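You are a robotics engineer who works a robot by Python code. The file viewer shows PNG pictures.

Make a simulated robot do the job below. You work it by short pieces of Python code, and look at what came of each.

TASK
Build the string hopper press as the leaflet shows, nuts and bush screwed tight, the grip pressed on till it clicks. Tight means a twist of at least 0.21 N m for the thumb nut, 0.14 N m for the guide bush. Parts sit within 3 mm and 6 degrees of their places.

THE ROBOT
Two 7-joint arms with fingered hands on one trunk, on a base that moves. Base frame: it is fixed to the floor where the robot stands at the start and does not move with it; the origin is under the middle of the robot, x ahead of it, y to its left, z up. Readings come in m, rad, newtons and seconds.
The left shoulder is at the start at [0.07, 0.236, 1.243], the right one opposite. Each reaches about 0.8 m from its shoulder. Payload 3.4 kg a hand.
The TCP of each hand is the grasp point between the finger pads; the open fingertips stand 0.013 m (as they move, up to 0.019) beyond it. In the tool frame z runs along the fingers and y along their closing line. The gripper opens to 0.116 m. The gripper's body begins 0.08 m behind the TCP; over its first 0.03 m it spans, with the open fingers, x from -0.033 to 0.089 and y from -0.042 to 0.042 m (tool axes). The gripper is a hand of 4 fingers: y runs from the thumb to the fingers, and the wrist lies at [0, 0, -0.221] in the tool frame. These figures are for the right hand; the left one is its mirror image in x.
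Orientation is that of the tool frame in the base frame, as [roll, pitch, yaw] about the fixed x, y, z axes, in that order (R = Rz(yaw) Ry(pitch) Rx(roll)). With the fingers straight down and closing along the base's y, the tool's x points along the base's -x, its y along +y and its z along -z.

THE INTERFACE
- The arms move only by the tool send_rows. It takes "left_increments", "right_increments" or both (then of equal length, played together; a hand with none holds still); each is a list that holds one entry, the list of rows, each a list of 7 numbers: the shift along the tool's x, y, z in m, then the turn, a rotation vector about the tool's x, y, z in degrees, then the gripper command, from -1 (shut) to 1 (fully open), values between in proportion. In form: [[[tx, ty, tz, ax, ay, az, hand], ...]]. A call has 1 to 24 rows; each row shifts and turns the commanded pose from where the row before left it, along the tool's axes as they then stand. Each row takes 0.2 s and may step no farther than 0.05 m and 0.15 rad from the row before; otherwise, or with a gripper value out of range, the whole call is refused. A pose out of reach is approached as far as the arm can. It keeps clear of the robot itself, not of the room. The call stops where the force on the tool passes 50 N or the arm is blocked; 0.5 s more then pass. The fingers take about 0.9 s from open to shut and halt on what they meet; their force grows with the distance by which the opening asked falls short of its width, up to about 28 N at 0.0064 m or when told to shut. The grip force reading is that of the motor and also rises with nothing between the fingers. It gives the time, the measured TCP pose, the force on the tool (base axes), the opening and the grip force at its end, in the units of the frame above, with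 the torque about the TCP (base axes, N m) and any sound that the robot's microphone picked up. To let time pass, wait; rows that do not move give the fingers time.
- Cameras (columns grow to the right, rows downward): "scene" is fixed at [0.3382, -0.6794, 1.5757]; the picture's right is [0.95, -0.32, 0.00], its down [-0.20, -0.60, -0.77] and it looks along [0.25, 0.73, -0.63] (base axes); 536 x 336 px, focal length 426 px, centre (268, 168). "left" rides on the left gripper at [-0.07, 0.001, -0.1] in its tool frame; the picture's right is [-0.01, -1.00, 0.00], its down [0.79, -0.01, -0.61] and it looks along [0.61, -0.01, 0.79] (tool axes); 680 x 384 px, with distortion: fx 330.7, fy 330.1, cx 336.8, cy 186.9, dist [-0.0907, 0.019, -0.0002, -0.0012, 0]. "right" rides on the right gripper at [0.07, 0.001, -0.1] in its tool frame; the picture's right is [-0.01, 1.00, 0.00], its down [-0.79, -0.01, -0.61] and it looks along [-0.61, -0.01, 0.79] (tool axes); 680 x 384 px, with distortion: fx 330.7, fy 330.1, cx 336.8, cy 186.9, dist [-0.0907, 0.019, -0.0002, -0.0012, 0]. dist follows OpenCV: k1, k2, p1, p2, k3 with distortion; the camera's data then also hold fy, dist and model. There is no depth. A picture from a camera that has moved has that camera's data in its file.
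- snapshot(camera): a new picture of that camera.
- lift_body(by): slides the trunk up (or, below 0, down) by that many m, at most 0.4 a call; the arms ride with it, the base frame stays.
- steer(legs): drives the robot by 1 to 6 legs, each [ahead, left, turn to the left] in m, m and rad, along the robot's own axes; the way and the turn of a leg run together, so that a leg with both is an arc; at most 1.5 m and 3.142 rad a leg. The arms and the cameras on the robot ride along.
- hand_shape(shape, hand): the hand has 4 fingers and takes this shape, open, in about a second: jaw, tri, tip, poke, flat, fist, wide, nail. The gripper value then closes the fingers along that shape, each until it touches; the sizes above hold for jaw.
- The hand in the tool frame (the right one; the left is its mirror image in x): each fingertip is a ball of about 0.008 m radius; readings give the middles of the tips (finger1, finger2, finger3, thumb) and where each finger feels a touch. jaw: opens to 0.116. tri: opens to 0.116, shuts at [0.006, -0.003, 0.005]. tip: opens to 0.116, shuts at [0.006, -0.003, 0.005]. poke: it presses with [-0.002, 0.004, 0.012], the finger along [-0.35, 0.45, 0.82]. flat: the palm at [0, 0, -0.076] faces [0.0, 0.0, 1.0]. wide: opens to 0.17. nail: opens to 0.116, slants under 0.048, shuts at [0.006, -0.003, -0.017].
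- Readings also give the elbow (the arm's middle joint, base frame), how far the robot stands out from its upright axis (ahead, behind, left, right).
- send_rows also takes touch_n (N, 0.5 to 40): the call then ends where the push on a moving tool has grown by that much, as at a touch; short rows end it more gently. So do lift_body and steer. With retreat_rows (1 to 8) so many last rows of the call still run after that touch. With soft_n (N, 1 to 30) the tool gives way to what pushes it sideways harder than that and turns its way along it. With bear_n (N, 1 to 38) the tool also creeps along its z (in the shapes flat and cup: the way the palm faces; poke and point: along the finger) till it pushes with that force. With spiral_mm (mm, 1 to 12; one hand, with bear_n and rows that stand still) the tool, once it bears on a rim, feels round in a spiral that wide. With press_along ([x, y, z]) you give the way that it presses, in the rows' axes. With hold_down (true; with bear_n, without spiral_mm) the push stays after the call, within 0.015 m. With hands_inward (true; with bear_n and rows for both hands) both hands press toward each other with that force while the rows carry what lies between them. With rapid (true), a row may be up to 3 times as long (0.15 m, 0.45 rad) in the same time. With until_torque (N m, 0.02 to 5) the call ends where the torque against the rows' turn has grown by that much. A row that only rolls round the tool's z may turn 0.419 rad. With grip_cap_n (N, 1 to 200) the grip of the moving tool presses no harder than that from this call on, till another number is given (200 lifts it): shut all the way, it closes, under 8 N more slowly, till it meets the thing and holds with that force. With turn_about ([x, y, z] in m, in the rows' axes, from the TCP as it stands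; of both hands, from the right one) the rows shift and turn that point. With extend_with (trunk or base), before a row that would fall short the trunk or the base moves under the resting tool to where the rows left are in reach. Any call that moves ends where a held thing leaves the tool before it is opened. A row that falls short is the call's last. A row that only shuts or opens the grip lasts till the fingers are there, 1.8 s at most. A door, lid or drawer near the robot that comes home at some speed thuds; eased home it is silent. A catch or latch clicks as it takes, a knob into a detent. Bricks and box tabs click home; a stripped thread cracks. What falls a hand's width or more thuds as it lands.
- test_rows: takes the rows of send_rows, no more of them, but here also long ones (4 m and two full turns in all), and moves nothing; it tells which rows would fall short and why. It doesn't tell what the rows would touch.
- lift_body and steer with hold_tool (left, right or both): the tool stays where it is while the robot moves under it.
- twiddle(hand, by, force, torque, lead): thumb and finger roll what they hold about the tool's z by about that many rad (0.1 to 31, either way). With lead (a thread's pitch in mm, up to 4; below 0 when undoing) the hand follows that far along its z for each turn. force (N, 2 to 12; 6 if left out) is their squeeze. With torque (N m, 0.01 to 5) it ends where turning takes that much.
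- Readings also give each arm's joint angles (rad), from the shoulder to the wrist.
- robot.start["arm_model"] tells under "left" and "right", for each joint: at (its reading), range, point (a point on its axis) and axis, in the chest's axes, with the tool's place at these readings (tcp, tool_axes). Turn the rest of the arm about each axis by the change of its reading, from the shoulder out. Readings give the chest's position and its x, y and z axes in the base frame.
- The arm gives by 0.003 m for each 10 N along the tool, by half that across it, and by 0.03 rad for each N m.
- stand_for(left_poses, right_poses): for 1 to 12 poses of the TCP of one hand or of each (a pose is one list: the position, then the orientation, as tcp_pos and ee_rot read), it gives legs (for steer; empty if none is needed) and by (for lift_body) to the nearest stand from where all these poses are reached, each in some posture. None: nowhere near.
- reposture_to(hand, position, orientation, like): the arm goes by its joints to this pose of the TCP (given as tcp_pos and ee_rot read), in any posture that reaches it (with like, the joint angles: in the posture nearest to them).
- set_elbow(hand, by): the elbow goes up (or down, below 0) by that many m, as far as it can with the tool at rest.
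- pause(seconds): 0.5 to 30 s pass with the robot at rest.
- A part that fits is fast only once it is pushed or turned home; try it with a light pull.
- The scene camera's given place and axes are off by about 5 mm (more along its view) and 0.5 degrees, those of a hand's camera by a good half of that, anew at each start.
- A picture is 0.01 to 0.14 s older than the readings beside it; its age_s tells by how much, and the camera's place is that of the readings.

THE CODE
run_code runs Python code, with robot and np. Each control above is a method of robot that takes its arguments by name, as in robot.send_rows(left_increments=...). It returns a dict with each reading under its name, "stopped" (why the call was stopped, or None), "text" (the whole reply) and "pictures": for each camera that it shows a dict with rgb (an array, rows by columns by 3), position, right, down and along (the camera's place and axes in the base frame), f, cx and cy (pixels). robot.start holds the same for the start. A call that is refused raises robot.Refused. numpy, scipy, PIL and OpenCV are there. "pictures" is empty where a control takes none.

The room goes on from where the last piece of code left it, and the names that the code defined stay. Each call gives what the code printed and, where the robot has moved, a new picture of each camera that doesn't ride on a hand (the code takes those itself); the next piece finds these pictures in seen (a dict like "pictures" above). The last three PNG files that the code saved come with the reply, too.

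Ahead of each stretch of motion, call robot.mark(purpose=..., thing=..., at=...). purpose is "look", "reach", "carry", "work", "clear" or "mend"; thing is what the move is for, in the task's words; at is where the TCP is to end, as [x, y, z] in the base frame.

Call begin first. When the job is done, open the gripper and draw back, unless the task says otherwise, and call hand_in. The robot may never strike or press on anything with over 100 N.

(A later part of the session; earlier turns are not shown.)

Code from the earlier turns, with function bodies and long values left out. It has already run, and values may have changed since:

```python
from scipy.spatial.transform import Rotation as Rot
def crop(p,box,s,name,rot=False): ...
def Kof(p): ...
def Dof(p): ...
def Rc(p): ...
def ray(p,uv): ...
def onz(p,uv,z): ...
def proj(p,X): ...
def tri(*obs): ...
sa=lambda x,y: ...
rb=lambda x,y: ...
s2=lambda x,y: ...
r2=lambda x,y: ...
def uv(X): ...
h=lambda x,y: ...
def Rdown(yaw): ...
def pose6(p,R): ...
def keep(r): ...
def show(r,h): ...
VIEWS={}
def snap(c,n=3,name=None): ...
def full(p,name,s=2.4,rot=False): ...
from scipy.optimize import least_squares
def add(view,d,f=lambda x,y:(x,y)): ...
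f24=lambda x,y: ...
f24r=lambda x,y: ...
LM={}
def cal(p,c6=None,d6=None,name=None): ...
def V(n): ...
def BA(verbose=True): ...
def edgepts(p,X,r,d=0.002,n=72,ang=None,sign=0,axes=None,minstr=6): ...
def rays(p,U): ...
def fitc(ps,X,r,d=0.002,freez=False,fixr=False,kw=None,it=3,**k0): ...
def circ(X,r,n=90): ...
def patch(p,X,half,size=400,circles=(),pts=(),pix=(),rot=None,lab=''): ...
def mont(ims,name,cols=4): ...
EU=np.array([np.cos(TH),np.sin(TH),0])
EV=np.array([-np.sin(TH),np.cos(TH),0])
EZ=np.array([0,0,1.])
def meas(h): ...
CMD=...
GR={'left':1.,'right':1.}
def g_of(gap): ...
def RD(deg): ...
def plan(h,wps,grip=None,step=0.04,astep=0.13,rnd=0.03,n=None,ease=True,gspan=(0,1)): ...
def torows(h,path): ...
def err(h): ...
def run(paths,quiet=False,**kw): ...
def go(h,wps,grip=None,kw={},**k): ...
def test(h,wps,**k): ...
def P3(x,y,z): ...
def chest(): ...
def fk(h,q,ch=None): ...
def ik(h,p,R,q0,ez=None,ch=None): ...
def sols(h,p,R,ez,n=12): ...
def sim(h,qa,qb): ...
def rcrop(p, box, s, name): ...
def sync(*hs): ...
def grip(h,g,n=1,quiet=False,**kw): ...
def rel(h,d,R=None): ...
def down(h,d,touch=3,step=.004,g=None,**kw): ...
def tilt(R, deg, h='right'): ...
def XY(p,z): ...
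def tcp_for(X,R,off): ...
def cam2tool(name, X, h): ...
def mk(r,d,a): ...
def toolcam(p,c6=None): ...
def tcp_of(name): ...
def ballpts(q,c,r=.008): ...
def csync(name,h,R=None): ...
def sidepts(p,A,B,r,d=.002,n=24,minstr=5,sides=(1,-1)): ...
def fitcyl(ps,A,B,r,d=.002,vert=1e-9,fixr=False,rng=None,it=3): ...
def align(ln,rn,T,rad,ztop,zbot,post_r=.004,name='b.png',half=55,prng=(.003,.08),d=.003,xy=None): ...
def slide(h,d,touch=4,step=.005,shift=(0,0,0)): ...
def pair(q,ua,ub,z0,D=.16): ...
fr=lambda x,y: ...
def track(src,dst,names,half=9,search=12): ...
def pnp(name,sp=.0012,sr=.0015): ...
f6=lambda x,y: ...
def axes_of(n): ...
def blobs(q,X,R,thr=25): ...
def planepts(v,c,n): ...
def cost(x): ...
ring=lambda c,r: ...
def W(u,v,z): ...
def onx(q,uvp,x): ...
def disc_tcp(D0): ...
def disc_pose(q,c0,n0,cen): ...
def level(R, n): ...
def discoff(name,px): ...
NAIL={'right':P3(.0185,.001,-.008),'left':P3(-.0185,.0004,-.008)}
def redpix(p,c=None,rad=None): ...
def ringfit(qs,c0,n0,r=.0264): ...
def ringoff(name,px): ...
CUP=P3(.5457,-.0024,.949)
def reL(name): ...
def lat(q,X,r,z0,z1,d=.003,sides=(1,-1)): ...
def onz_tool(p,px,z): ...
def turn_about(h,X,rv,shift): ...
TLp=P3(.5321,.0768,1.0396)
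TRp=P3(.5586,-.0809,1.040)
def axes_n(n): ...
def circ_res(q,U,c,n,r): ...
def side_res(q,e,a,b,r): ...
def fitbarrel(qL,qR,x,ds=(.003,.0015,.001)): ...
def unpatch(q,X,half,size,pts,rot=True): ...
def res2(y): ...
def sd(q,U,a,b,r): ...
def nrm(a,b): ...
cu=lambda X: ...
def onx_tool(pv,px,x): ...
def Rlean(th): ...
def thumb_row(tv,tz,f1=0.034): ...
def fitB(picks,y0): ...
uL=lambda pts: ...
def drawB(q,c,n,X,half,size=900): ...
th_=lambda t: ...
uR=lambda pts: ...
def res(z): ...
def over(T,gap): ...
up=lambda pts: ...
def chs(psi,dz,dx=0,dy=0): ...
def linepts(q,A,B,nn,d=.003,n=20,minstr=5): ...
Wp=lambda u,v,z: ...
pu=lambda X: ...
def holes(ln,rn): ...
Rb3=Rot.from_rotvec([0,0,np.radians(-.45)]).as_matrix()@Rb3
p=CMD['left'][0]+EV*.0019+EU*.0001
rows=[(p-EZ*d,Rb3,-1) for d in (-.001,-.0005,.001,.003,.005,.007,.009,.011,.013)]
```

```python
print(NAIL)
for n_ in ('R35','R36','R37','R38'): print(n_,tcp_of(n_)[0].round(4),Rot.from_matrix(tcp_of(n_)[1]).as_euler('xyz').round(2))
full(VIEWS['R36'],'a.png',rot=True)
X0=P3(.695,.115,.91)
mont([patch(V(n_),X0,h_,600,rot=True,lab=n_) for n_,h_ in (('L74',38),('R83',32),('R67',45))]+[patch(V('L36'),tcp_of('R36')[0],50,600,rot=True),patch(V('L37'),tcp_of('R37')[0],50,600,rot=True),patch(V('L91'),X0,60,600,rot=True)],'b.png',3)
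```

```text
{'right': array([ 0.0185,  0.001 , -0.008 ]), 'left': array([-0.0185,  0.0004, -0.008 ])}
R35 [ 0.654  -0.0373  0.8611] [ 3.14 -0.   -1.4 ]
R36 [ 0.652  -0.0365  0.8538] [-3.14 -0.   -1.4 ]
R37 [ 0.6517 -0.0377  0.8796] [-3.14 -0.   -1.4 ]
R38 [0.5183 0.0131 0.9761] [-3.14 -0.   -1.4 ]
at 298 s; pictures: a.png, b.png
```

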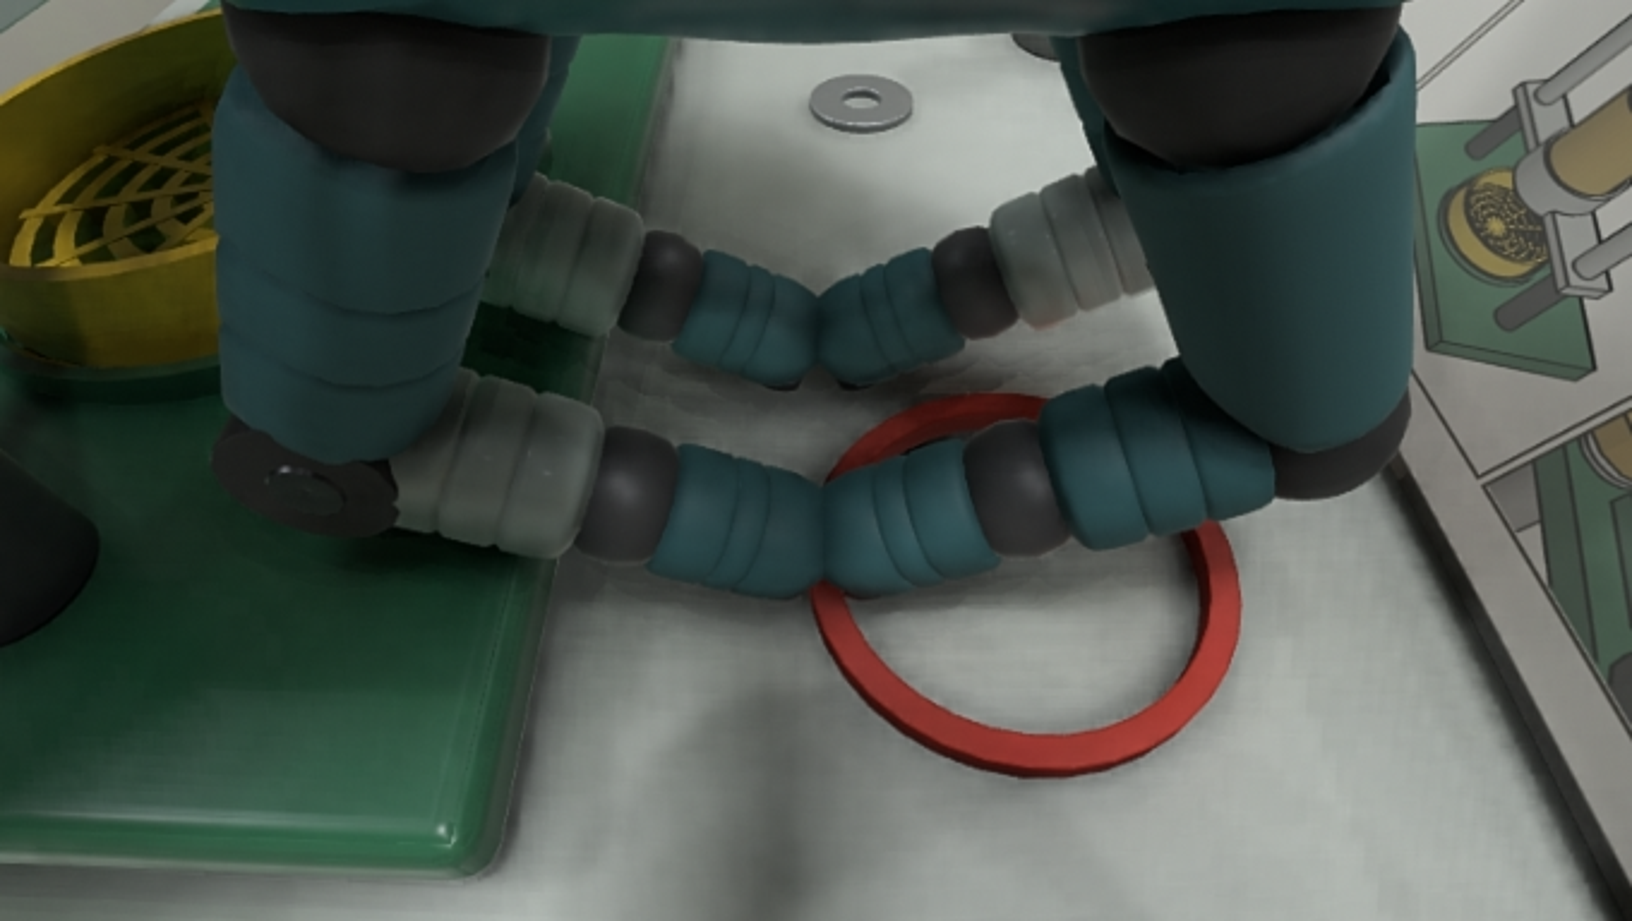

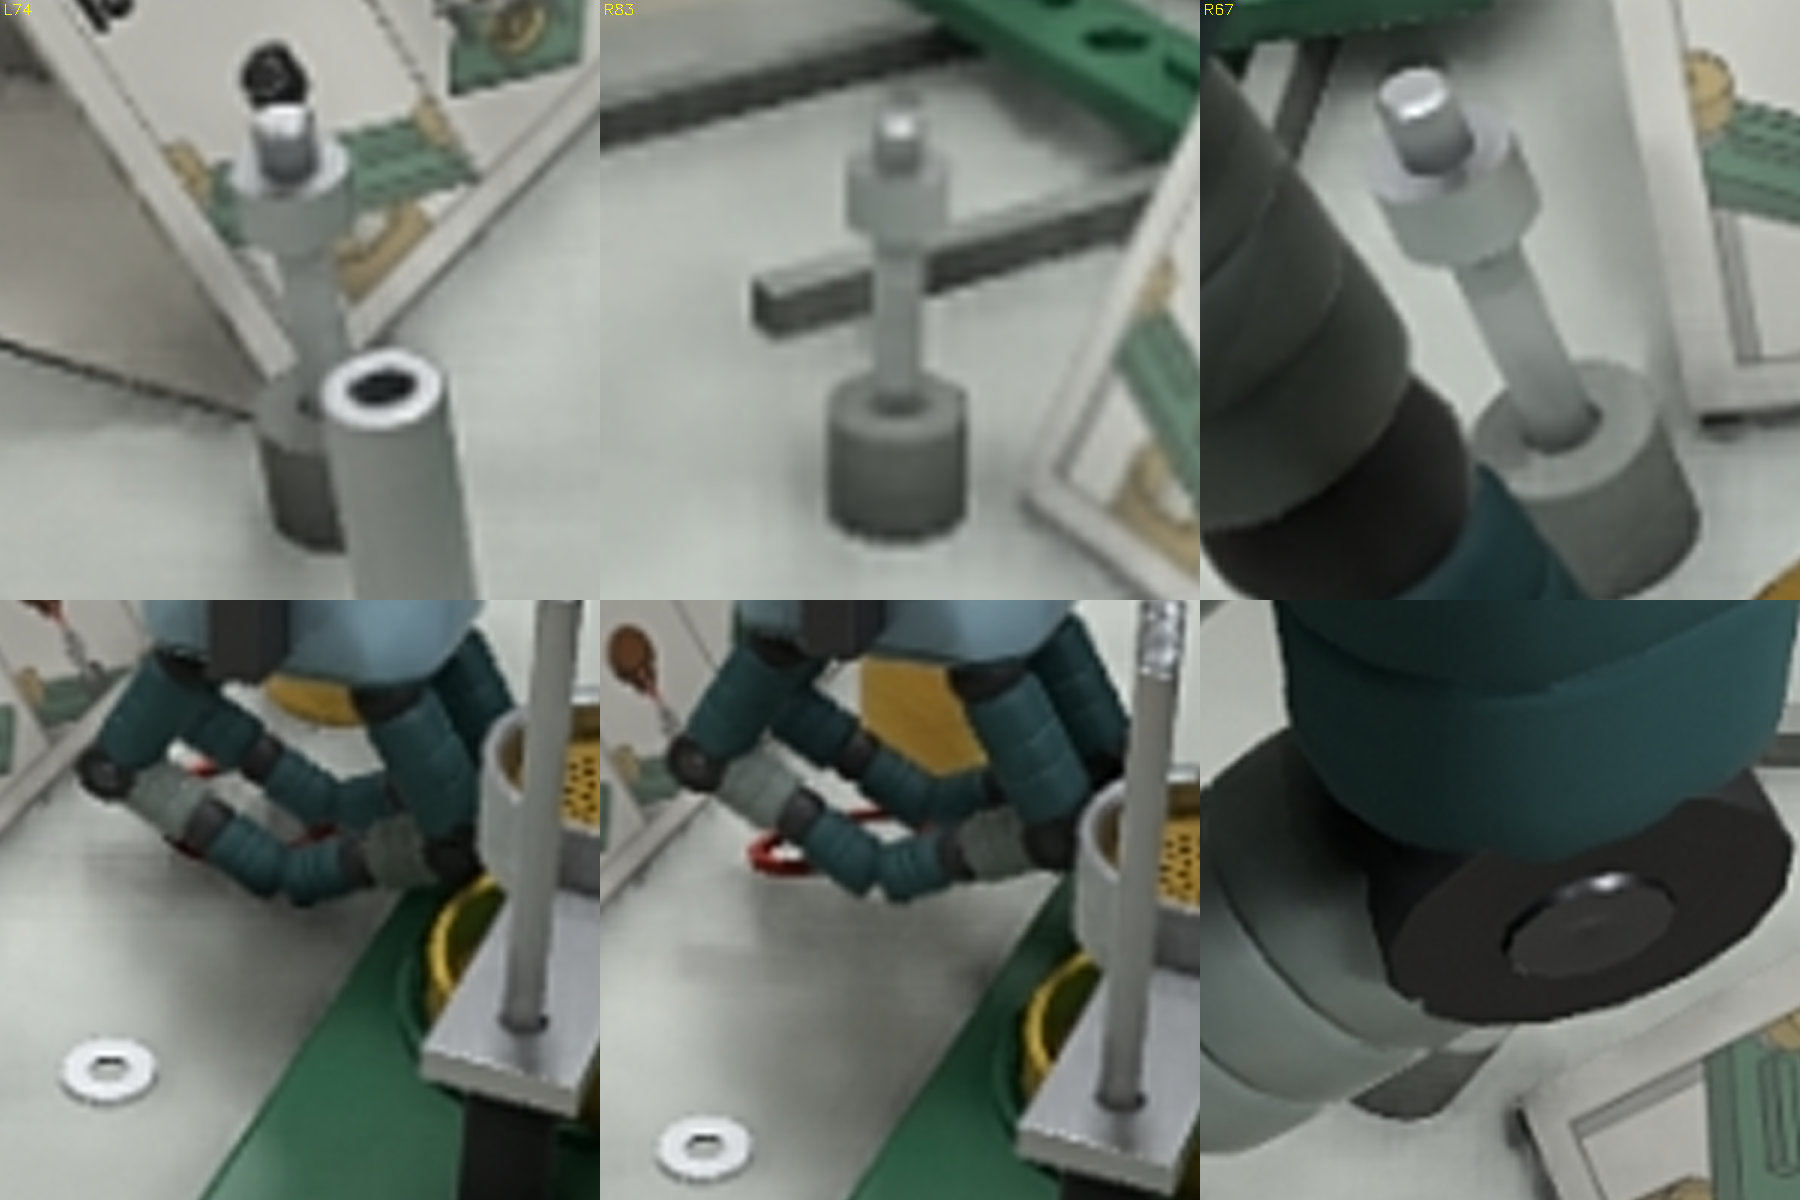

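```python
def up3(i,px):
    n_,h_=(('L74',38),('R83',32),('R67',45))[i]; q=V(n_); return (q,unpatch(q,X0,h_,600,[np.array(px)-[600*i,0]])[0])
ROD,e=tri(up3(0,(283,118)),up3(1,(898,118)),up3(2,(1412,92))); print('rod top',ROD,cu(ROD),e)
COL,e=tri(up3(0,(288,170)),up3(1,(897,168)),up3(2,(1437,152))); print('collar top',COL,cu(COL),e)
HOL,e=tri(up3(1,(897,405)),up3(2,(1563,428))); print('holder top',HOL,cu(HOL),e)
q=V('R83'); print('radii',lat(q,HOL,.014,.868,.88),lat(q,COL,.01,COL[2]-.011,COL[2]-.003),lat(q,COL,.005,.895,.92))
print('leaflet corner',cu(onz(*up3(2,(1700,425)),.8633)))
for nm,px,xx in (('knuckle out',(213,460),.028),('knuckle low',(330,537),.026),('mid low',(545,557),.025),('dist low',(650,570),.024),('tip low',(790,598),.021),('prox out',(215,130),.026)):
    print(nm,onx_tool(VIEWS['R36'],f24r(*px),xx).round(4))
q=V('R36'); x,E,e=fitc(q,LM['washer2'],.0113,d=.002); print(x,e); x,E,e=fitc(V('L87'),LM['washer2'],.0045,d=.0015); print(x,e)
mont([patch(q,LM['washer2'],28,800,rot=True)],'a.png',1)
```

```text
rod top [0.6933 0.1133 0.9473] [0.165  0.0892 0.9473] [np.float64(0.3), np.float64(0.9), np.float64(0.6)]
collar top [0.6936 0.1139 0.9372] [0.1654 0.0897 0.9372] [np.float64(0.3), np.float64(0.7), np.float64(0.5)]
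holder top [0.693  0.1125 0.8881] [0.1645 0.0885 0.8881] [np.float64(0.9), np.float64(0.9)]
radii (np.float64(-0.44), np.float64(13.89), array([-0.92,  0.39,  0.  ])) (np.float64(-0.09), np.float64(9.68), array([-0.92,  0.39,  0.  ])) (np.float64(-0.33), np.float64(4.79), array([-0.92,  0.39,  0.  ]))
leaflet corner [0.187  0.0767 0.8633]
knuckle out [ 0.028   0.0578 -0.0481]
knuckle low [ 0.026   0.0552 -0.0317]
mid low [ 0.025   0.0327 -0.0257]
dist low [ 0.024   0.0215 -0.0208]
tip low [ 0.021   0.0051 -0.0079]
prox out [ 0.026   0.0394 -0.0791]
[0.6444 0.0675 0.8652 0.0121] 0.31487926081816175
[0.6453 0.0678 0.8652 0.0048] 0.11497938378365677
at 298 s; pictures: a.png
```

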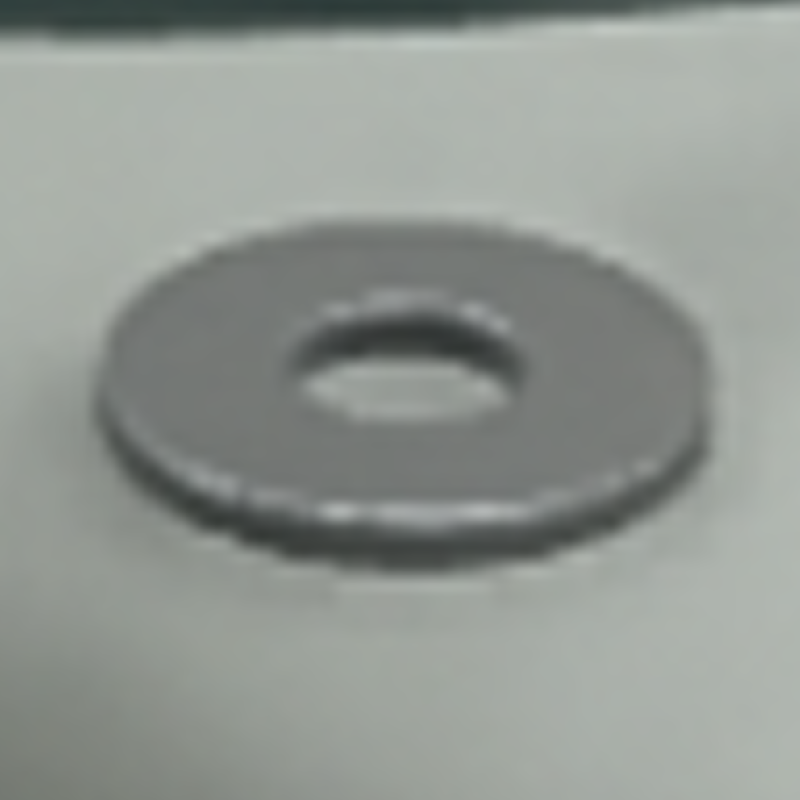

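```python
def handpts(h,shape='nail',half=.025):
    s=1 if h=='right' else -1; out=[]
    if shape=='nail': ch=[(half,-.0165,.008),(half+.018,-.027,.0085),(.045+.5*half,-.043,.011),(.03,-.085,.013)]
    else: ch=[(half,.0045,.008),(half+.012,-.012,.0085),(.033+.5*half,-.044,.011),(.03,-.085,.013)]
    for x in (.019,-.019):
        for sy in (1,-1):
            for a,b in zip(ch[:-1],ch[1:]):
                for t in np.linspace(0,1,6): y,z,r_=np.array(a)*(1-t)+np.array(b)*t; out.append((x,sy*y,z,r_,0))
    for x in np.linspace(-.033,.033,5):
        for y in np.linspace(-.042,.042,5):
            for z in (-.076,-.1,-.123): out.append((x,y,z,0,1))
    for x in (.05,.07,.089):
        for y in (-.022,0,.022):
            for z in (-.08,-.1,-.125): out.append((s*x,y,z,0,2))
    for y in (-.025,0,.025):
        for z in (-.09,-.13): out.append((-s*.055,y,z,0,3))
    for z in (-.14,-.17,-.2,-.23): out.append((0,0,z,.055,4))
    return np.array(out)
def sd_box(P_,lo,hi):
    d=np.maximum(np.array(lo)-P_,P_-np.array(hi)); return np.linalg.norm(np.maximum(d,0),axis=1)+np.minimum(d.max(1),0)
def sd_cyl(P_,c,r_,z0,z1):
    d=np.c_[np.linalg.norm(P_[:,:2]-c,axis=1)-r_,np.maximum(z0-P_[:,2],P_[:,2]-z1)]; return np.linalg.norm(np.maximum(d,0),axis=1)+np.minimum(d.max(1),0)
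OBST={'plate':lambda P_:sd_box(P_,(-.065,-.11,.86),(.065,.11,.876)),'mat':lambda P_:sd_cyl(P_,(0,0),.047,.87,.895),'barrel':lambda P_:sd_cyl(P_,(0,0),.034,.92,1.005),
 'frame':lambda P_:sd_box(P_,(-.018,-.095,.92),(.018,.095,1.031)),'holder':lambda P_:sd_cyl(P_,(.165,.089),.014,.86,.888),'rod':lambda P_:sd_cyl(P_,(.165,.089),.01,.86,.948),
 'leaflet':lambda P_:sd_box(np.c_[(P_[:,0]-.187)*.883-(P_[:,2]-.863)*.469,P_[:,1],(P_[:,0]-.187)*.469+(P_[:,2]-.863)*.883],(0,-.35,0),(.1,.077,.32)),
 'knob':lambda P_:sd_cyl(P_,tuple(cu(P3(.533,.2505,0))[:2]),.025,.86,.902)}
def clear(h,p,R,shape='nail',half=.025,skip=()):
    H_=handpts(h,shape,half); X=p+H_[:,:3]@R.T-XY(CUP,0); P_=np.c_[X@EU,X@EV,X[:,2]]
    o=[]
    for k,f in OBST.items():
        if k in skip: continue
        d=f(P_)-H_[:,3]; i=d.argmin(); o.append((round(d[i]*1000,1),k,int(H_[i,4])))
    return sorted(o)[:3]
WA2=XY(LM['washer2'],.8633)
for tl in (0,12):
    for yw in (-60,-45,-30,-20,-10,0,15,60,80,90,100,110,130,150):
        R=tilt(RD(yw),tl,'left'); print(tl,yw,[(float(a),b,c) for a,b,c in clear('left',tcp_for(WA2,R,NAIL['left']),R)])
```

```text
0 -60 [(-10.8, 'rod', 0), (-8.2, 'plate', 0), (-5.7, 'holder', 0)]
0 -45 [(-10.2, 'plate', 0), (-5.3, 'rod', 0), (-3.4, 'holder', 0)]
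0 -30 [(-10.2, 'plate', 0), (-4.8, 'mat', 0), (7.3, 'holder', 0)]
0 -20 [(-9.2, 'plate', 0), (-2.2, 'mat', 0), (13.3, 'frame', 3)]
0 -10 [(-6.8, 'plate', 0), (4.4, 'mat', 0), (13.9, 'rod', 2)]
0 0 [(-1.7, 'plate', 0), (5.3, 'rod', 2), (10.9, 'barrel', 3)]
0 15 [(-8.2, 'plate', 0), (-2.8, 'rod', 2), (11.6, 'barrel', 3)]
0 60 [(-8.2, 'plate', 0), (1.2, 'rod', 2), (6.0, 'mat', 0)]
0 80 [(-4.9, 'plate', 0), (-4.2, 'mat', 0), (15.5, 'barrel', 0)]
0 90 [(-3.1, 'mat', 0), (-2.0, 'plate', 0), (12.2, 'holder', 0)]
0 100 [(-1.9, 'plate', 0), (2.0, 'mat', 0), (3.6, 'holder', 0)]
0 110 [(-5.0, 'rod', 0), (-3.4, 'holder', 0), (-1.1, 'plate', 0)]
0 130 [(-9.0, 'rod', 0), (-5.3, 'holder', 0), (4.0, 'plate', 0)]
0 150 [(-13.7, 'rod', 0), (-8.8, 'holder', 0), (13.7, 'plate', 0)]
12 -60 [(-6.4, 'rod', 0), (-4.8, 'holder', 0), (-2.4, 'plate', 0)]
12 -45 [(-10.8, 'rod', 0), (-6.4, 'holder', 0), (-4.3, 'plate', 0)]
12 -30 [(-4.4, 'plate', 0), (0.8, 'rod', 0), (1.2, 'holder', 0)]
12 -20 [(-3.8, 'plate', 0), (4.1, 'rod', 1), (7.1, 'mat', 0)]
12 -10 [(-1.8, 'plate', 0), (6.4, 'rod', 1), (13.4, 'mat', 0)]
12 0 [(1.7, 'plate', 0), (5.8, 'rod', 2), (21.0, 'leaflet', 2)]
12 15 [(-7.8, 'rod', 2), (-2.8, 'plate', 0), (18.4, 'leaflet', 2)]
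12 60 [(-2.1, 'plate', 0), (-0.0, 'rod', 2), (14.8, 'mat', 0)]
12 80 [(-2.1, 'plate', 0), (4.3, 'rod', 1), (4.4, 'mat', 0)]
12 90 [(-2.5, 'plate', 0), (3.4, 'mat', 0), (4.5, 'rod', 1)]
12 100 [(-2.7, 'rod', 0), (-2.6, 'plate', 0), (-1.9, 'holder', 0)]
12 110 [(-11.0, 'rod', 0), (-6.5, 'holder', 0), (-2.2, 'plate', 0)]
12 130 [(-3.0, 'rod', 0), (-2.9, 'holder', 0), (1.7, 'plate', 0)]
12 150 [(-19.3, 'rod', 0), (-5.8, 'holder', 0), (-0.6, 'frame', 2)]
at 298 s; pictures: none, as the robot has not moved
```

```python
p,R=CMD['left']
robot.mark(purpose='clear',thing='top bar',at=[float(v) for v in XY(p,1.08)])
r=run({'left':[(p+EZ*.0005,R,g_of(.05)),(p+EZ*.002,R,g_of(.05))]},quiet=True)
Rw=tilt(RD(0),5,'left'); pw=tcp_for(WA2+EU*.001,Rw,NAIL['left'])
print(clear('left',pw,Rw),pw)
robot.mark(purpose='reach',thing='washer',at=[float(v) for v in pw+EZ*.03])
r=go('left',[(XY(p,1.085),R),(XY(pw,1.075)-EU*.005,Rw)],grip=1.0,gspan=(.25,1))
r=robot.hand_shape(shape='nail',hand='left'); keep(r); GR['left']=1.0
snap('right',name='R92'); snap('left',name='L92')
full(VIEWS['L92'],'a.png',rot=True); full(VIEWS['R92'],'b.png',rot=True)
```

```text
[(np.float64(0.4), 'plate', 0), (np.float64(4.8), 'rod', 2), (np.float64(17.8), 'barrel', 3)] [0.6265 0.0646 0.8569]
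t 303.5 stop: None | left pos [0.6218, 0.0623, 1.0741] rot [-3.141, -0.089, -2.974] F [-0.5, -0.5, -0.3] M [0.0, 0.02, 0.02] gap 0.1157 gf 0.1 q [1.955, 0.761, -1.614, 1.682, -1.18, 1.775, -0.211]
   > left joints allow a turn about the tool's z of: [2.793, -3.316]
   err mm,mrad [ 0.3 -1.4 -0.9] [-0.9  1.6 -1.7]
at 304 s; pictures: scene, a.png, b.png
```

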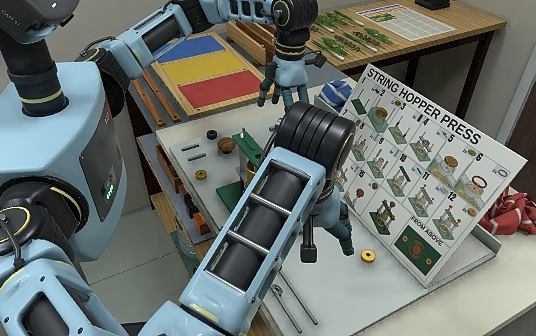

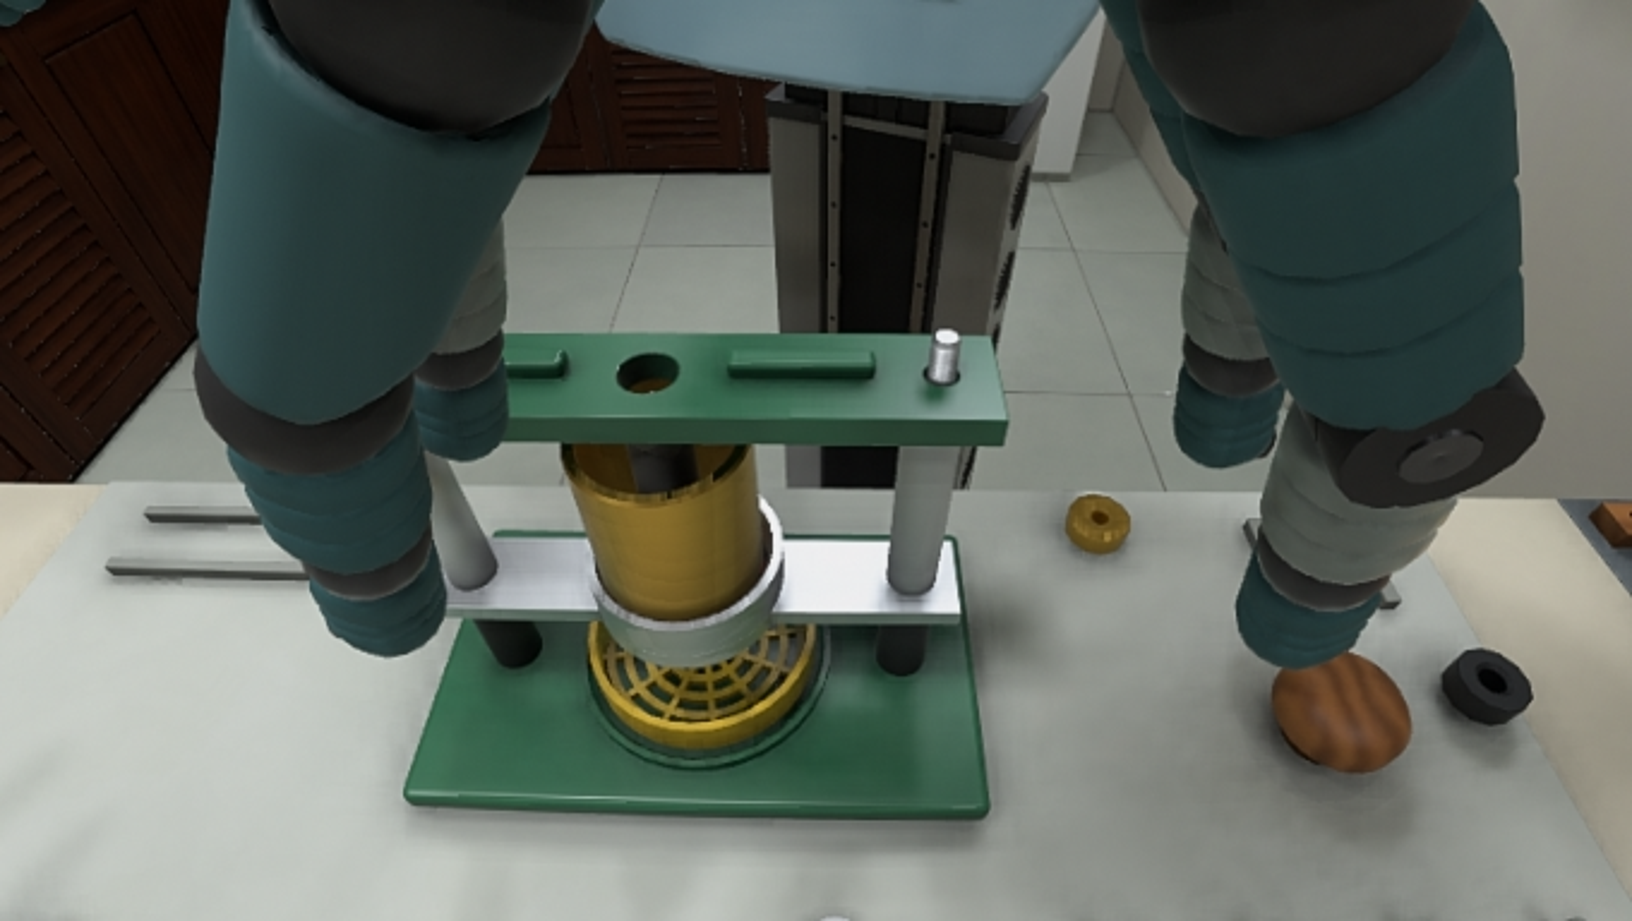

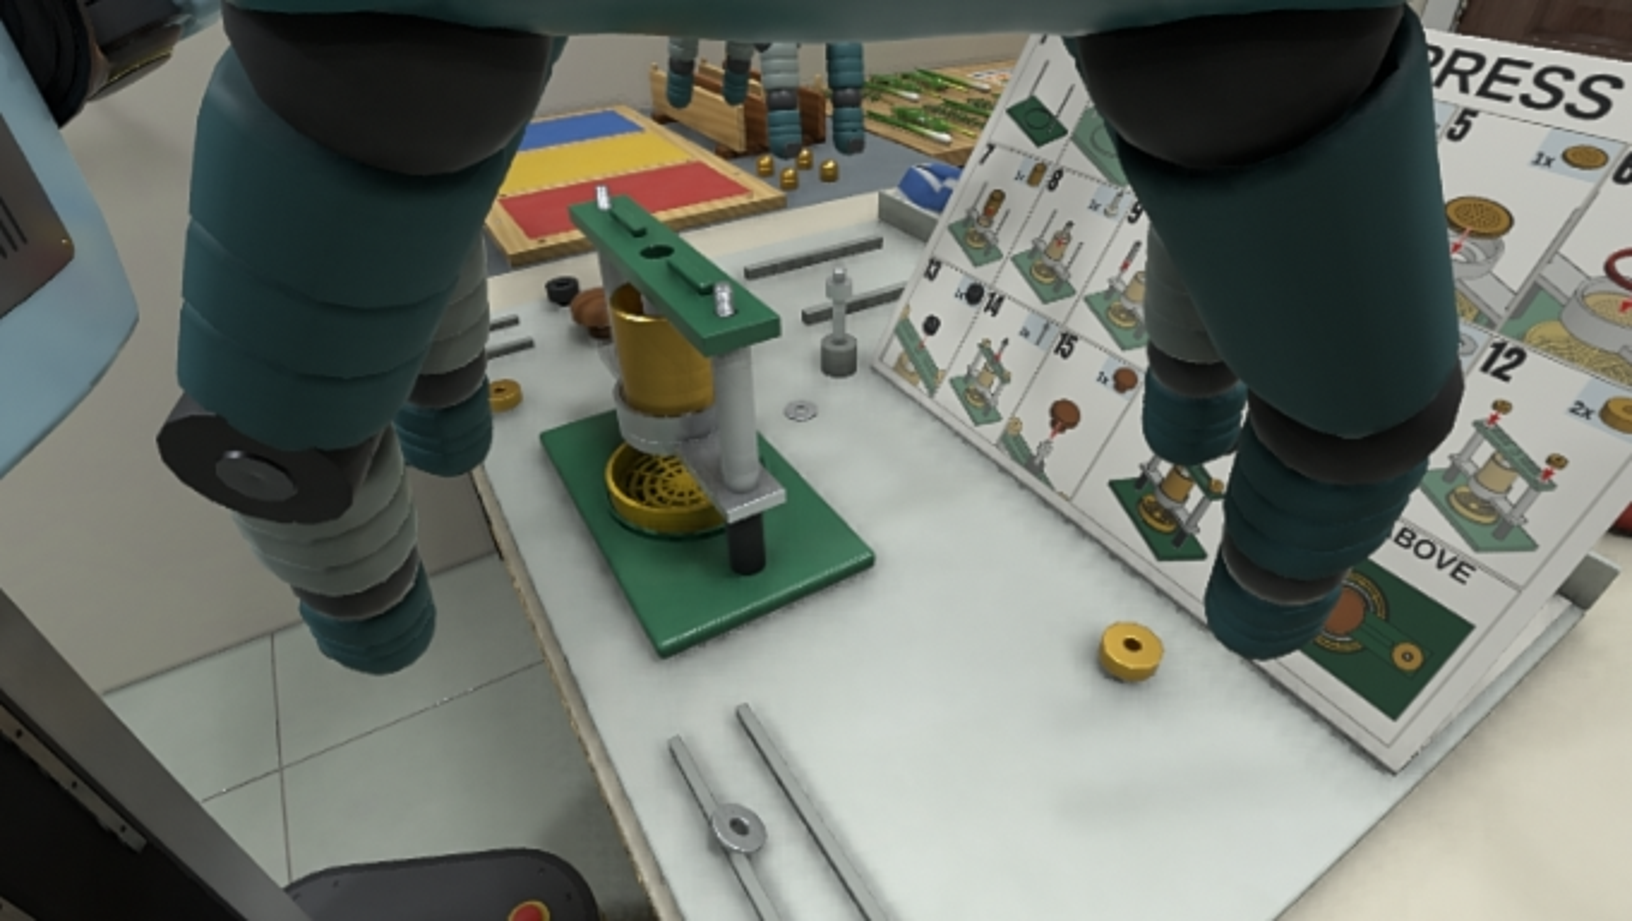

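```python
r=go('left',[(pw+EZ*.022,Rw)],grip=g_of(.034),gspan=(0,.5))
print(r['left_fingertips'])
snap('right',name='R93'); snap('left',name='L93'); q=V('L93')
x,E,e=fitc(q,XY(WA2,.8657),.012,d=.003,fixr=True); print(x,e,'tool',cam2tool('L93',x[:3],'left'))
full(VIEWS['L93'],'a.png',rot=True); mont([patch(V('R93'),XY(WA2,.9),60,900,rot=True)],'b.png',1)
```

```text
t 306.3 stop: None | left pos [0.6276, 0.0645, 0.8789] rot [-3.141, -0.089, -2.975] F [0.2, 0.8, -1.0] M [0.0, -0.03, -0.03] gap 0.0351 gf 0.1 q [1.656, 0.798, -1.819, 1.773, -1.461, 1.391, -0.222]
   > left joints allow a turn about the tool's z of: [2.793, -3.142]
   err mm,mrad [ 1.1 -0.1 -0. ] [-0.9  1.6 -2.7]
[[-0.0194, 0.025, -0.0169], [0.0193, 0.0251, -0.0176], [0.0183, -0.0256, -0.0161], [-0.019, -0.0249, -0.017]]
[0.6444 0.0678 0.8657 0.012 ] 0.37254983802708563 tool [-0.0194  0.0004  0.0119]
at 306 s; pictures: scene, a.png, b.png
```

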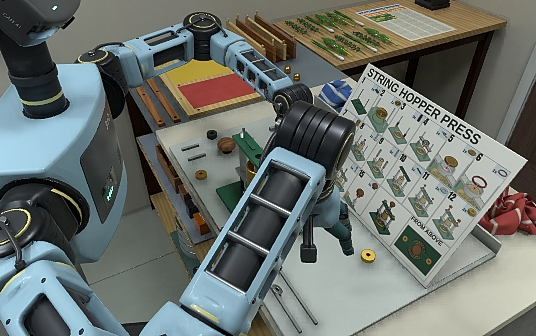

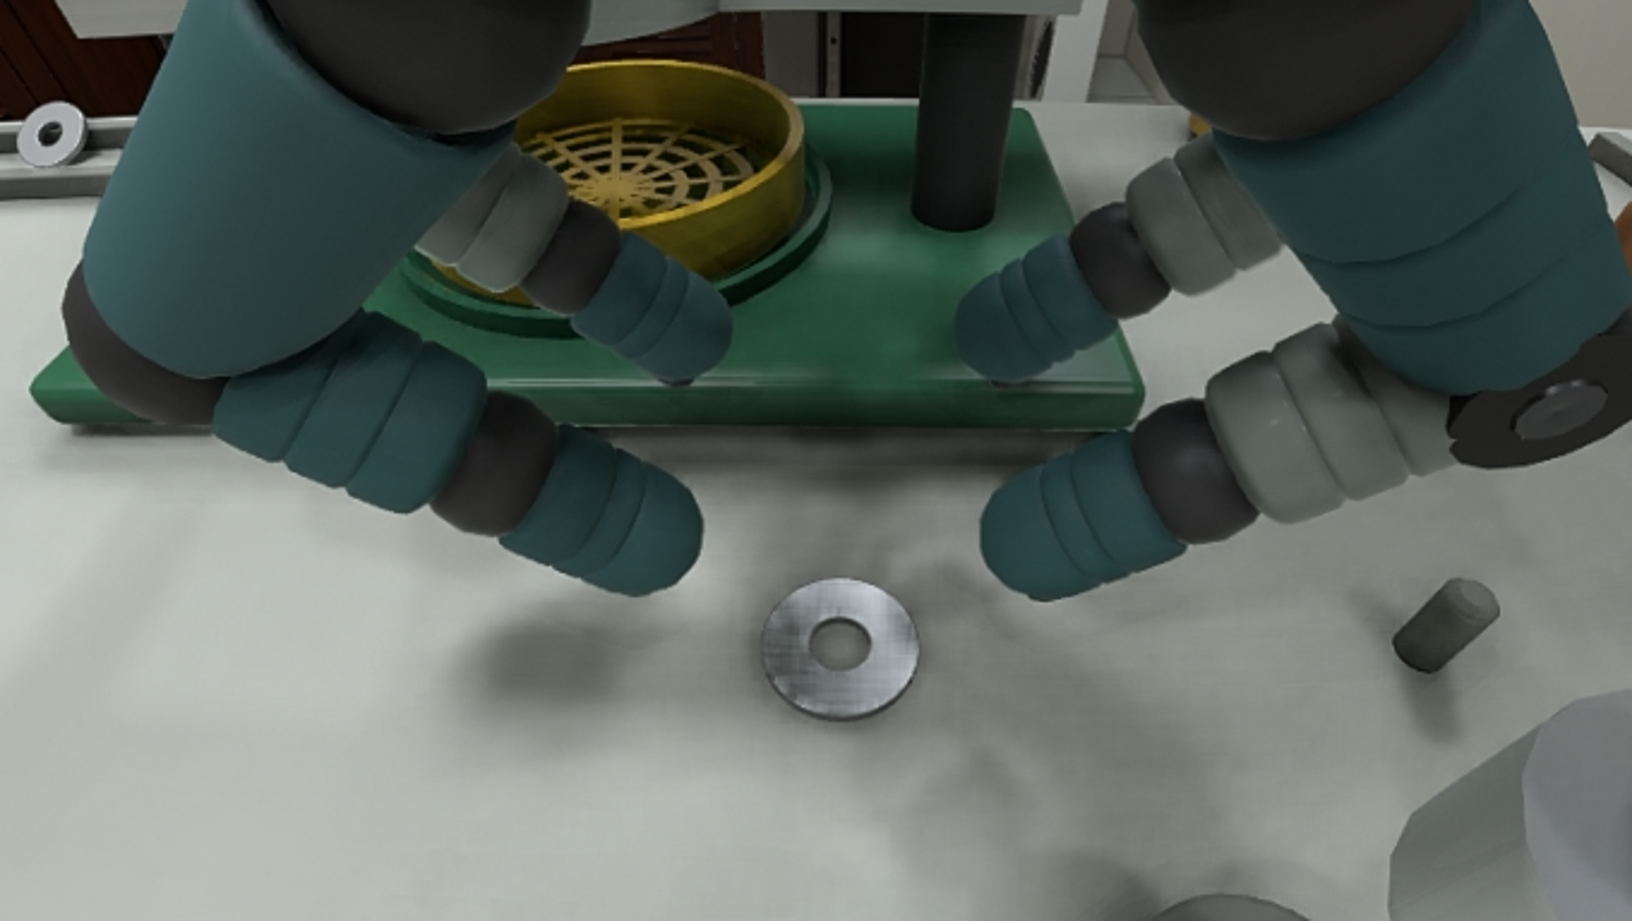

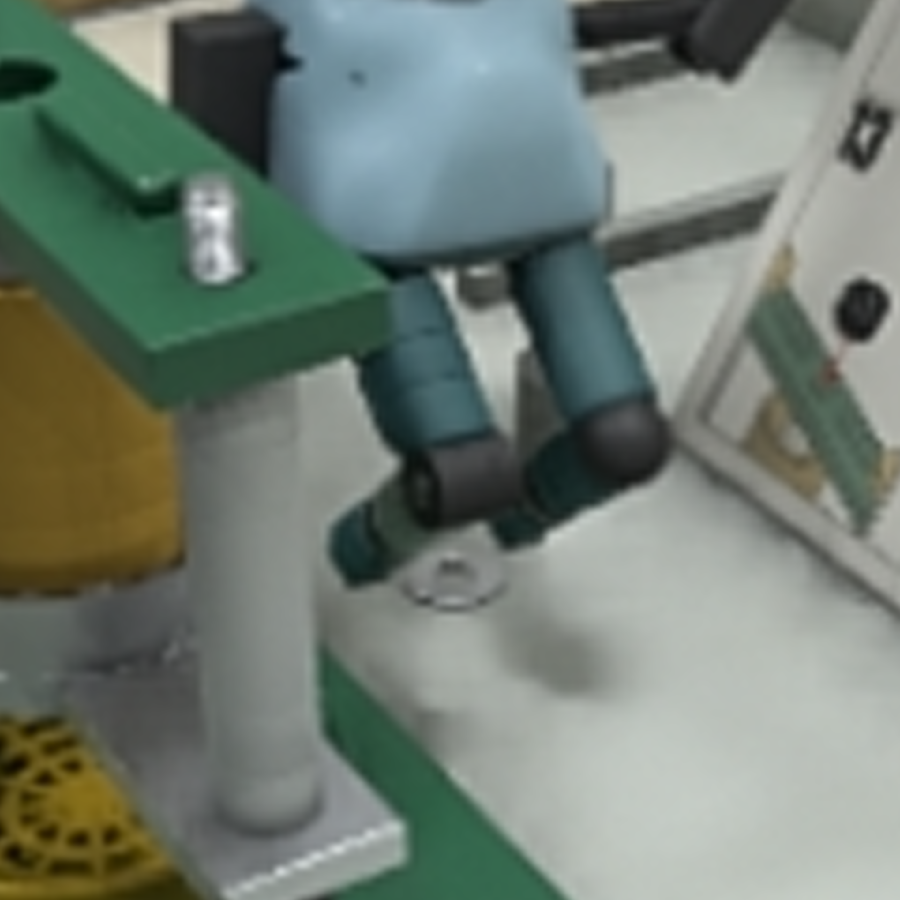

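```python
p=CMD['left'][0]-EU*.0005-EZ*.019
robot.mark(purpose='reach',thing='washer',at=[float(v) for v in p-EZ*.004])
r=go('left',[(p,Rw)],step=.008,kw=dict(touch_n=4))
r=grip('left',GR['left'],n=6,bear_n=3); CMD['left']=(CMD['left'][0],Rw)
snap('left',name='L94'); q=V('L94')
x,E,e=fitc(q,XY(WA2,.8657),.012,d=.003,fixr=True); print(x,e,'tool',cam2tool('L94',x[:3],'left'))
full(VIEWS['L94'],'a.png',rot=True)
```

```text
t 307.7 stop: None | left pos [0.6261, 0.0647, 0.8595] rot [-3.141, -0.089, -2.975] F [0.8, 0.1, 0.5] M [0.0, -0.01, 0.02] gap 0.0352 gf 0.1 q [1.621, 0.789, -1.834, 1.765, -1.491, 1.356, -0.22]
   > left joints allow a turn about the tool's z of: [2.793, -3.142]
   err mm,mrad [ 0.1  0.2 -0.4] [-0.9  1.6 -2.7]
t 309.2 stop: None | left pos [0.6271, 0.0647, 0.8558] rot [-3.14, -0.085, -2.974] F [-0.4, -0.3, 3.3] M [0.01, -0.06, -0.01] gap 0.0341 gf 0.2 q [1.614, 0.785, -1.838, 1.761, -1.499, 1.347, -0.218]
   > left_touch: [[-0.0229, 0.0246, -0.0072], -, -, [-0.023, -0.0239, -0.0074]]
   > left joints allow a turn about the tool's z of: [2.793, -3.142]
   err mm,mrad [ 1.1  0.2 -4.1] [-1.2 -2.5 -1.6]
   tips [[-0.0194, 0.025, -0.0169], [0.0193, 0.0251, -0.0176], [0.0193, -0.024, -0.0172], [-0.0188, -0.0252, -0.0163]]
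[0.6443 0.0682 0.8657 0.012 ] 0.522642007748062 tool [-0.0182  0.0014 -0.0103]
at 309 s; pictures: scene, a.png
```

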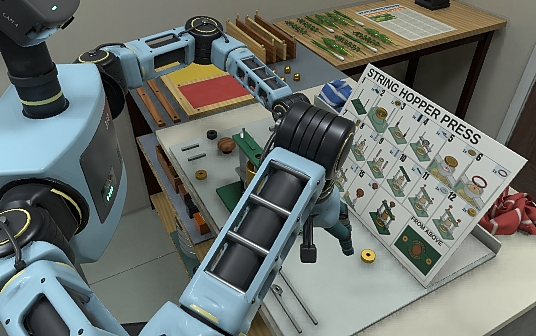

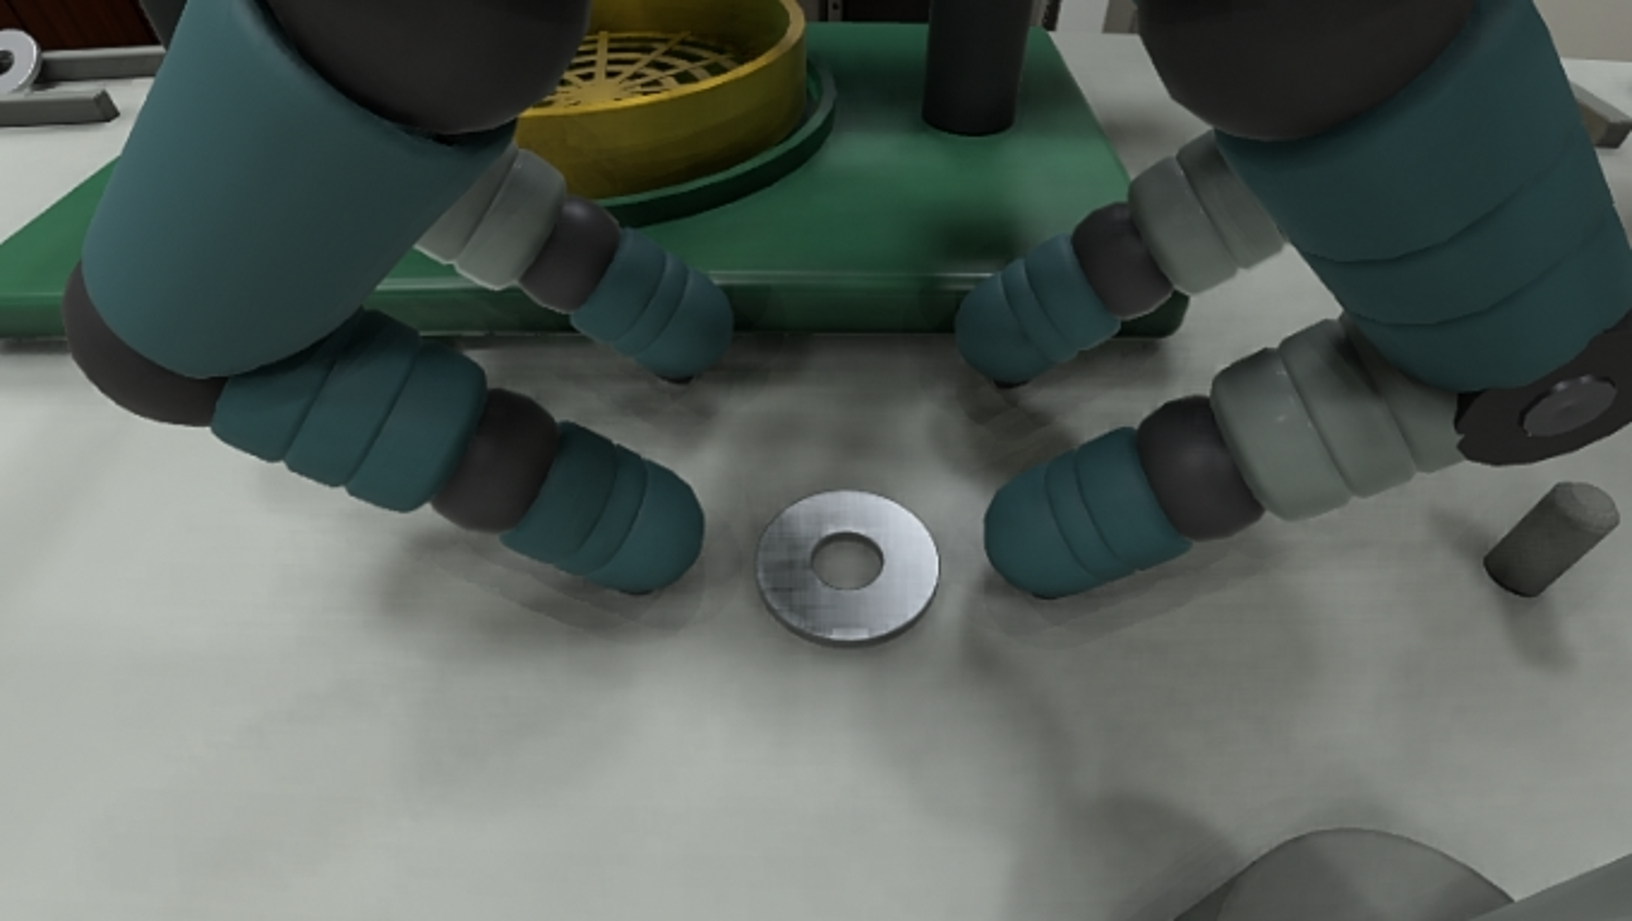

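```python
r=grip('left',-1,n=4,grip_cap_n=5,bear_n=3); CMD['left']=(CMD['left'][0],Rw)
snap('left',name='L95')
p=CMD['left'][0]
robot.mark(purpose='carry',thing='washer',at=[float(v) for v in XY(TLp,1.04)])
r=run({'left':[(p+EZ*d,Rw,-1) for d in (.002,.006,.014,.022,.028)]}); print(r['left_fingertips'])
snap('left',name='L96'); snap('right',name='R96')
mont([patch(V('L95'),(330,150),70,600,rot=True),patch(V('L96'),(330,150),70,600,rot=True),patch(V('R96'),XY(WA2,.89),25,600,rot=True)],'a.png',3)
```

```text
t 310.7 stop: None | left pos [0.6271, 0.0643, 0.8553] rot [-3.14, -0.087, -2.976] F [-0.1, 0.1, 2.3] M [-0.01, -0.06, 0.0] gap 0.0079 gf 1.8 q [1.614, 0.785, -1.838, 1.761, -1.499, 1.347, -0.218]
   > left_touch: [[-0.0199, 0.0134, -0.0102], -, -, [-0.0188, -0.0115, -0.0087]]
   > left joints allow a turn about the tool's z of: [2.793, -3.142]
   err mm,mrad [ 0.  -0.4 -0.5] [-1.5 -0.5 -3.6]
   tips [[-0.0195, 0.0162, -0.0177], [0.0186, 0.0082, -0.0175], [0.0201, -0.0069, -0.0166], [-0.0176, -0.0138, -0.0175]]
t 312.2 stop: None | left pos [0.6247, 0.0641, 0.8823] rot [-3.14, -0.09, -2.977] F [-0.5, 0.6, -0.3] M [-0.01, 0.0, -0.02] gap 0.007 gf 4.7 q [1.658, 0.803, -1.805, 1.784, -1.461, 1.405, -0.213]
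   > left_touch: [[-0.0189, 0.0128, -0.0084], -, -, [-0.0178, -0.0119, -0.0092]]
   > left joints allow a turn about the tool's z of: [2.793, -3.142]
   err mm,mrad [-2.4 -0.2 -1. ] [-2.   2.4 -4.6]
[[-0.0191, 0.0168, -0.0171], [0.0183, 0.0074, -0.0181], [0.0189, -0.006, -0.0179], [-0.0182, -0.0126, -0.0174]]
at 312 s; pictures: scene, a.png
```

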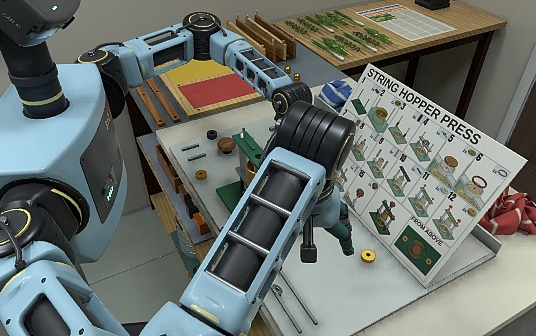

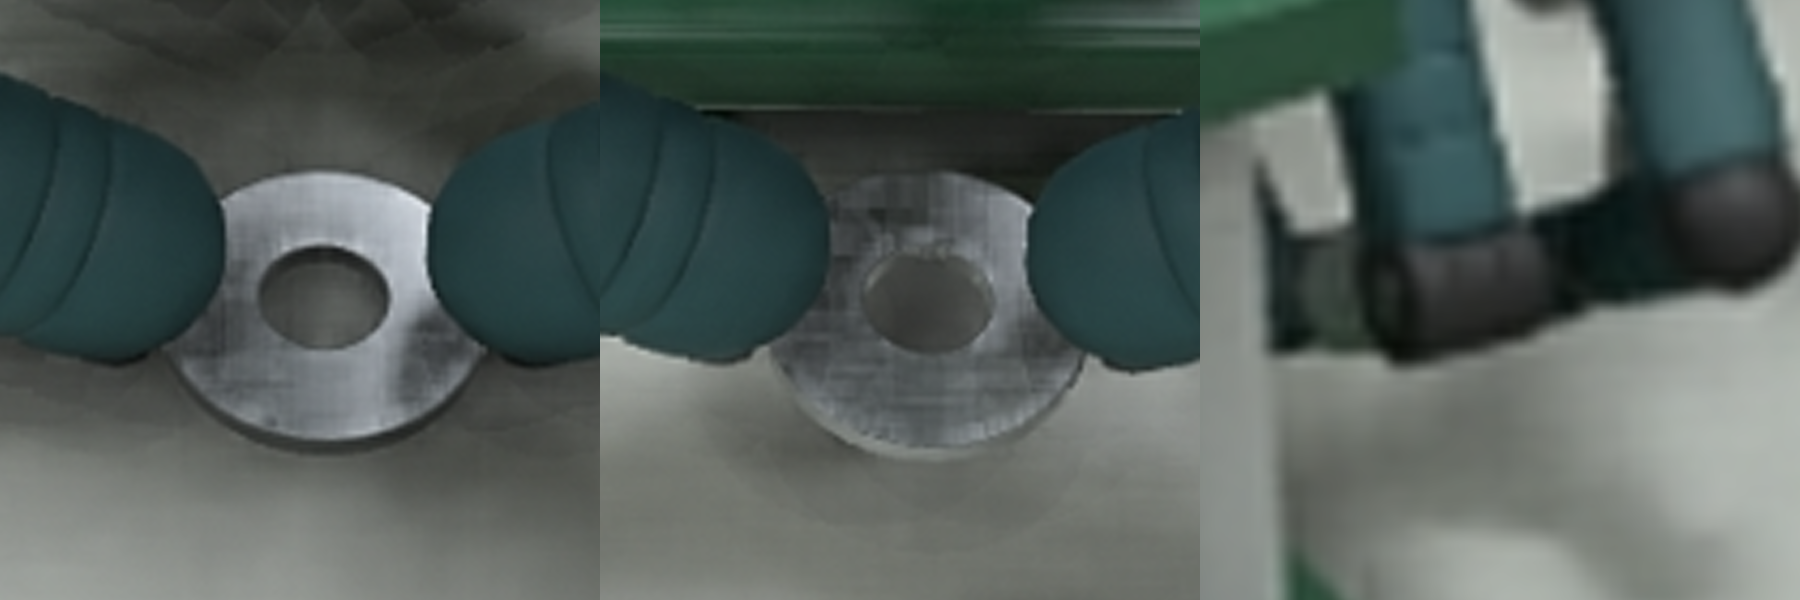

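```python
def wfit(name,X,n0=EZ,ro=.0118,ri=.0047,ds=(.0012,.0007),angs=((-50,50),(130,230)),yaw=0.,wr=2000):
    q=V(name); y=np.r_[X,n0[0]/n0[2],n0[1]/n0[2],ro,ri]
    for d in ds:
        n=nrm(*y[3:5]); ax=axes_n(n)
        Eo=np.vstack([edgepts(q,y[:3],y[5],d,ang=(a+yaw+9.7,b+yaw+9.7),axes=ax,n=30,minstr=4) for a,b in angs]); Ei=edgepts(q,y[:3],y[6],d,axes=ax,n=48,minstr=4)
        def res(z):
            n=nrm(*z[3:5]); return np.r_[circ_res(q,Eo,z[:3],n,z[5]),circ_res(q,Ei,z[:3],n,z[6]),(z[5]-ro)*wr*10,(z[6]-ri)*wr,(z[3:5]-np.array([n0[0]/n0[2],n0[1]/n0[2]]))*3]
        s=least_squares(res,y,x_scale=[.001]*3+[.02,.02,.001,.001],loss='cauchy',f_scale=.4); y=s.x
    return y,np.vstack([Eo,Ei]),np.median(np.abs(s.fun))
ims=[]
for nme in ('L95','L96'):
    tp,tR=tcp_of(nme); y,E,e=wfit(nme,tp+tR@P3(-.0183,.002,-.0105))
    print(nme,y.round(4),e,'tool',cam2tool(nme,y[:3],'left').round(4),'n tool',(tR.T@nrm(*y[3:5])).round(3),'tilt uv',np.degrees(y[3:5]@np.c_[EU[:2],EV[:2]]).round(1))
    ims.append(patch(V(nme),y[:3],50,800,rot=True,pix=E))
mont(ims,'a.png',2)
```

```text
L95 [ 0.6453  0.0687  0.8674 -0.0018 -0.0057  0.0118  0.0047] 0.08059571296867414 tool [-0.0186  0.0017 -0.0116] n tool [ 0.089 -0.008 -0.996] tilt uv [-0.2 -0.3]
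L96 [0.6431 0.0687 0.8945 0.0388 0.0149 0.0118 0.0047] 0.24581185198313105 tool [-0.0186  0.002  -0.0113] n tool [ 0.048  0.006 -0.999] tilt uv [2.3 0.5]
at 312 s; pictures: a.png
```

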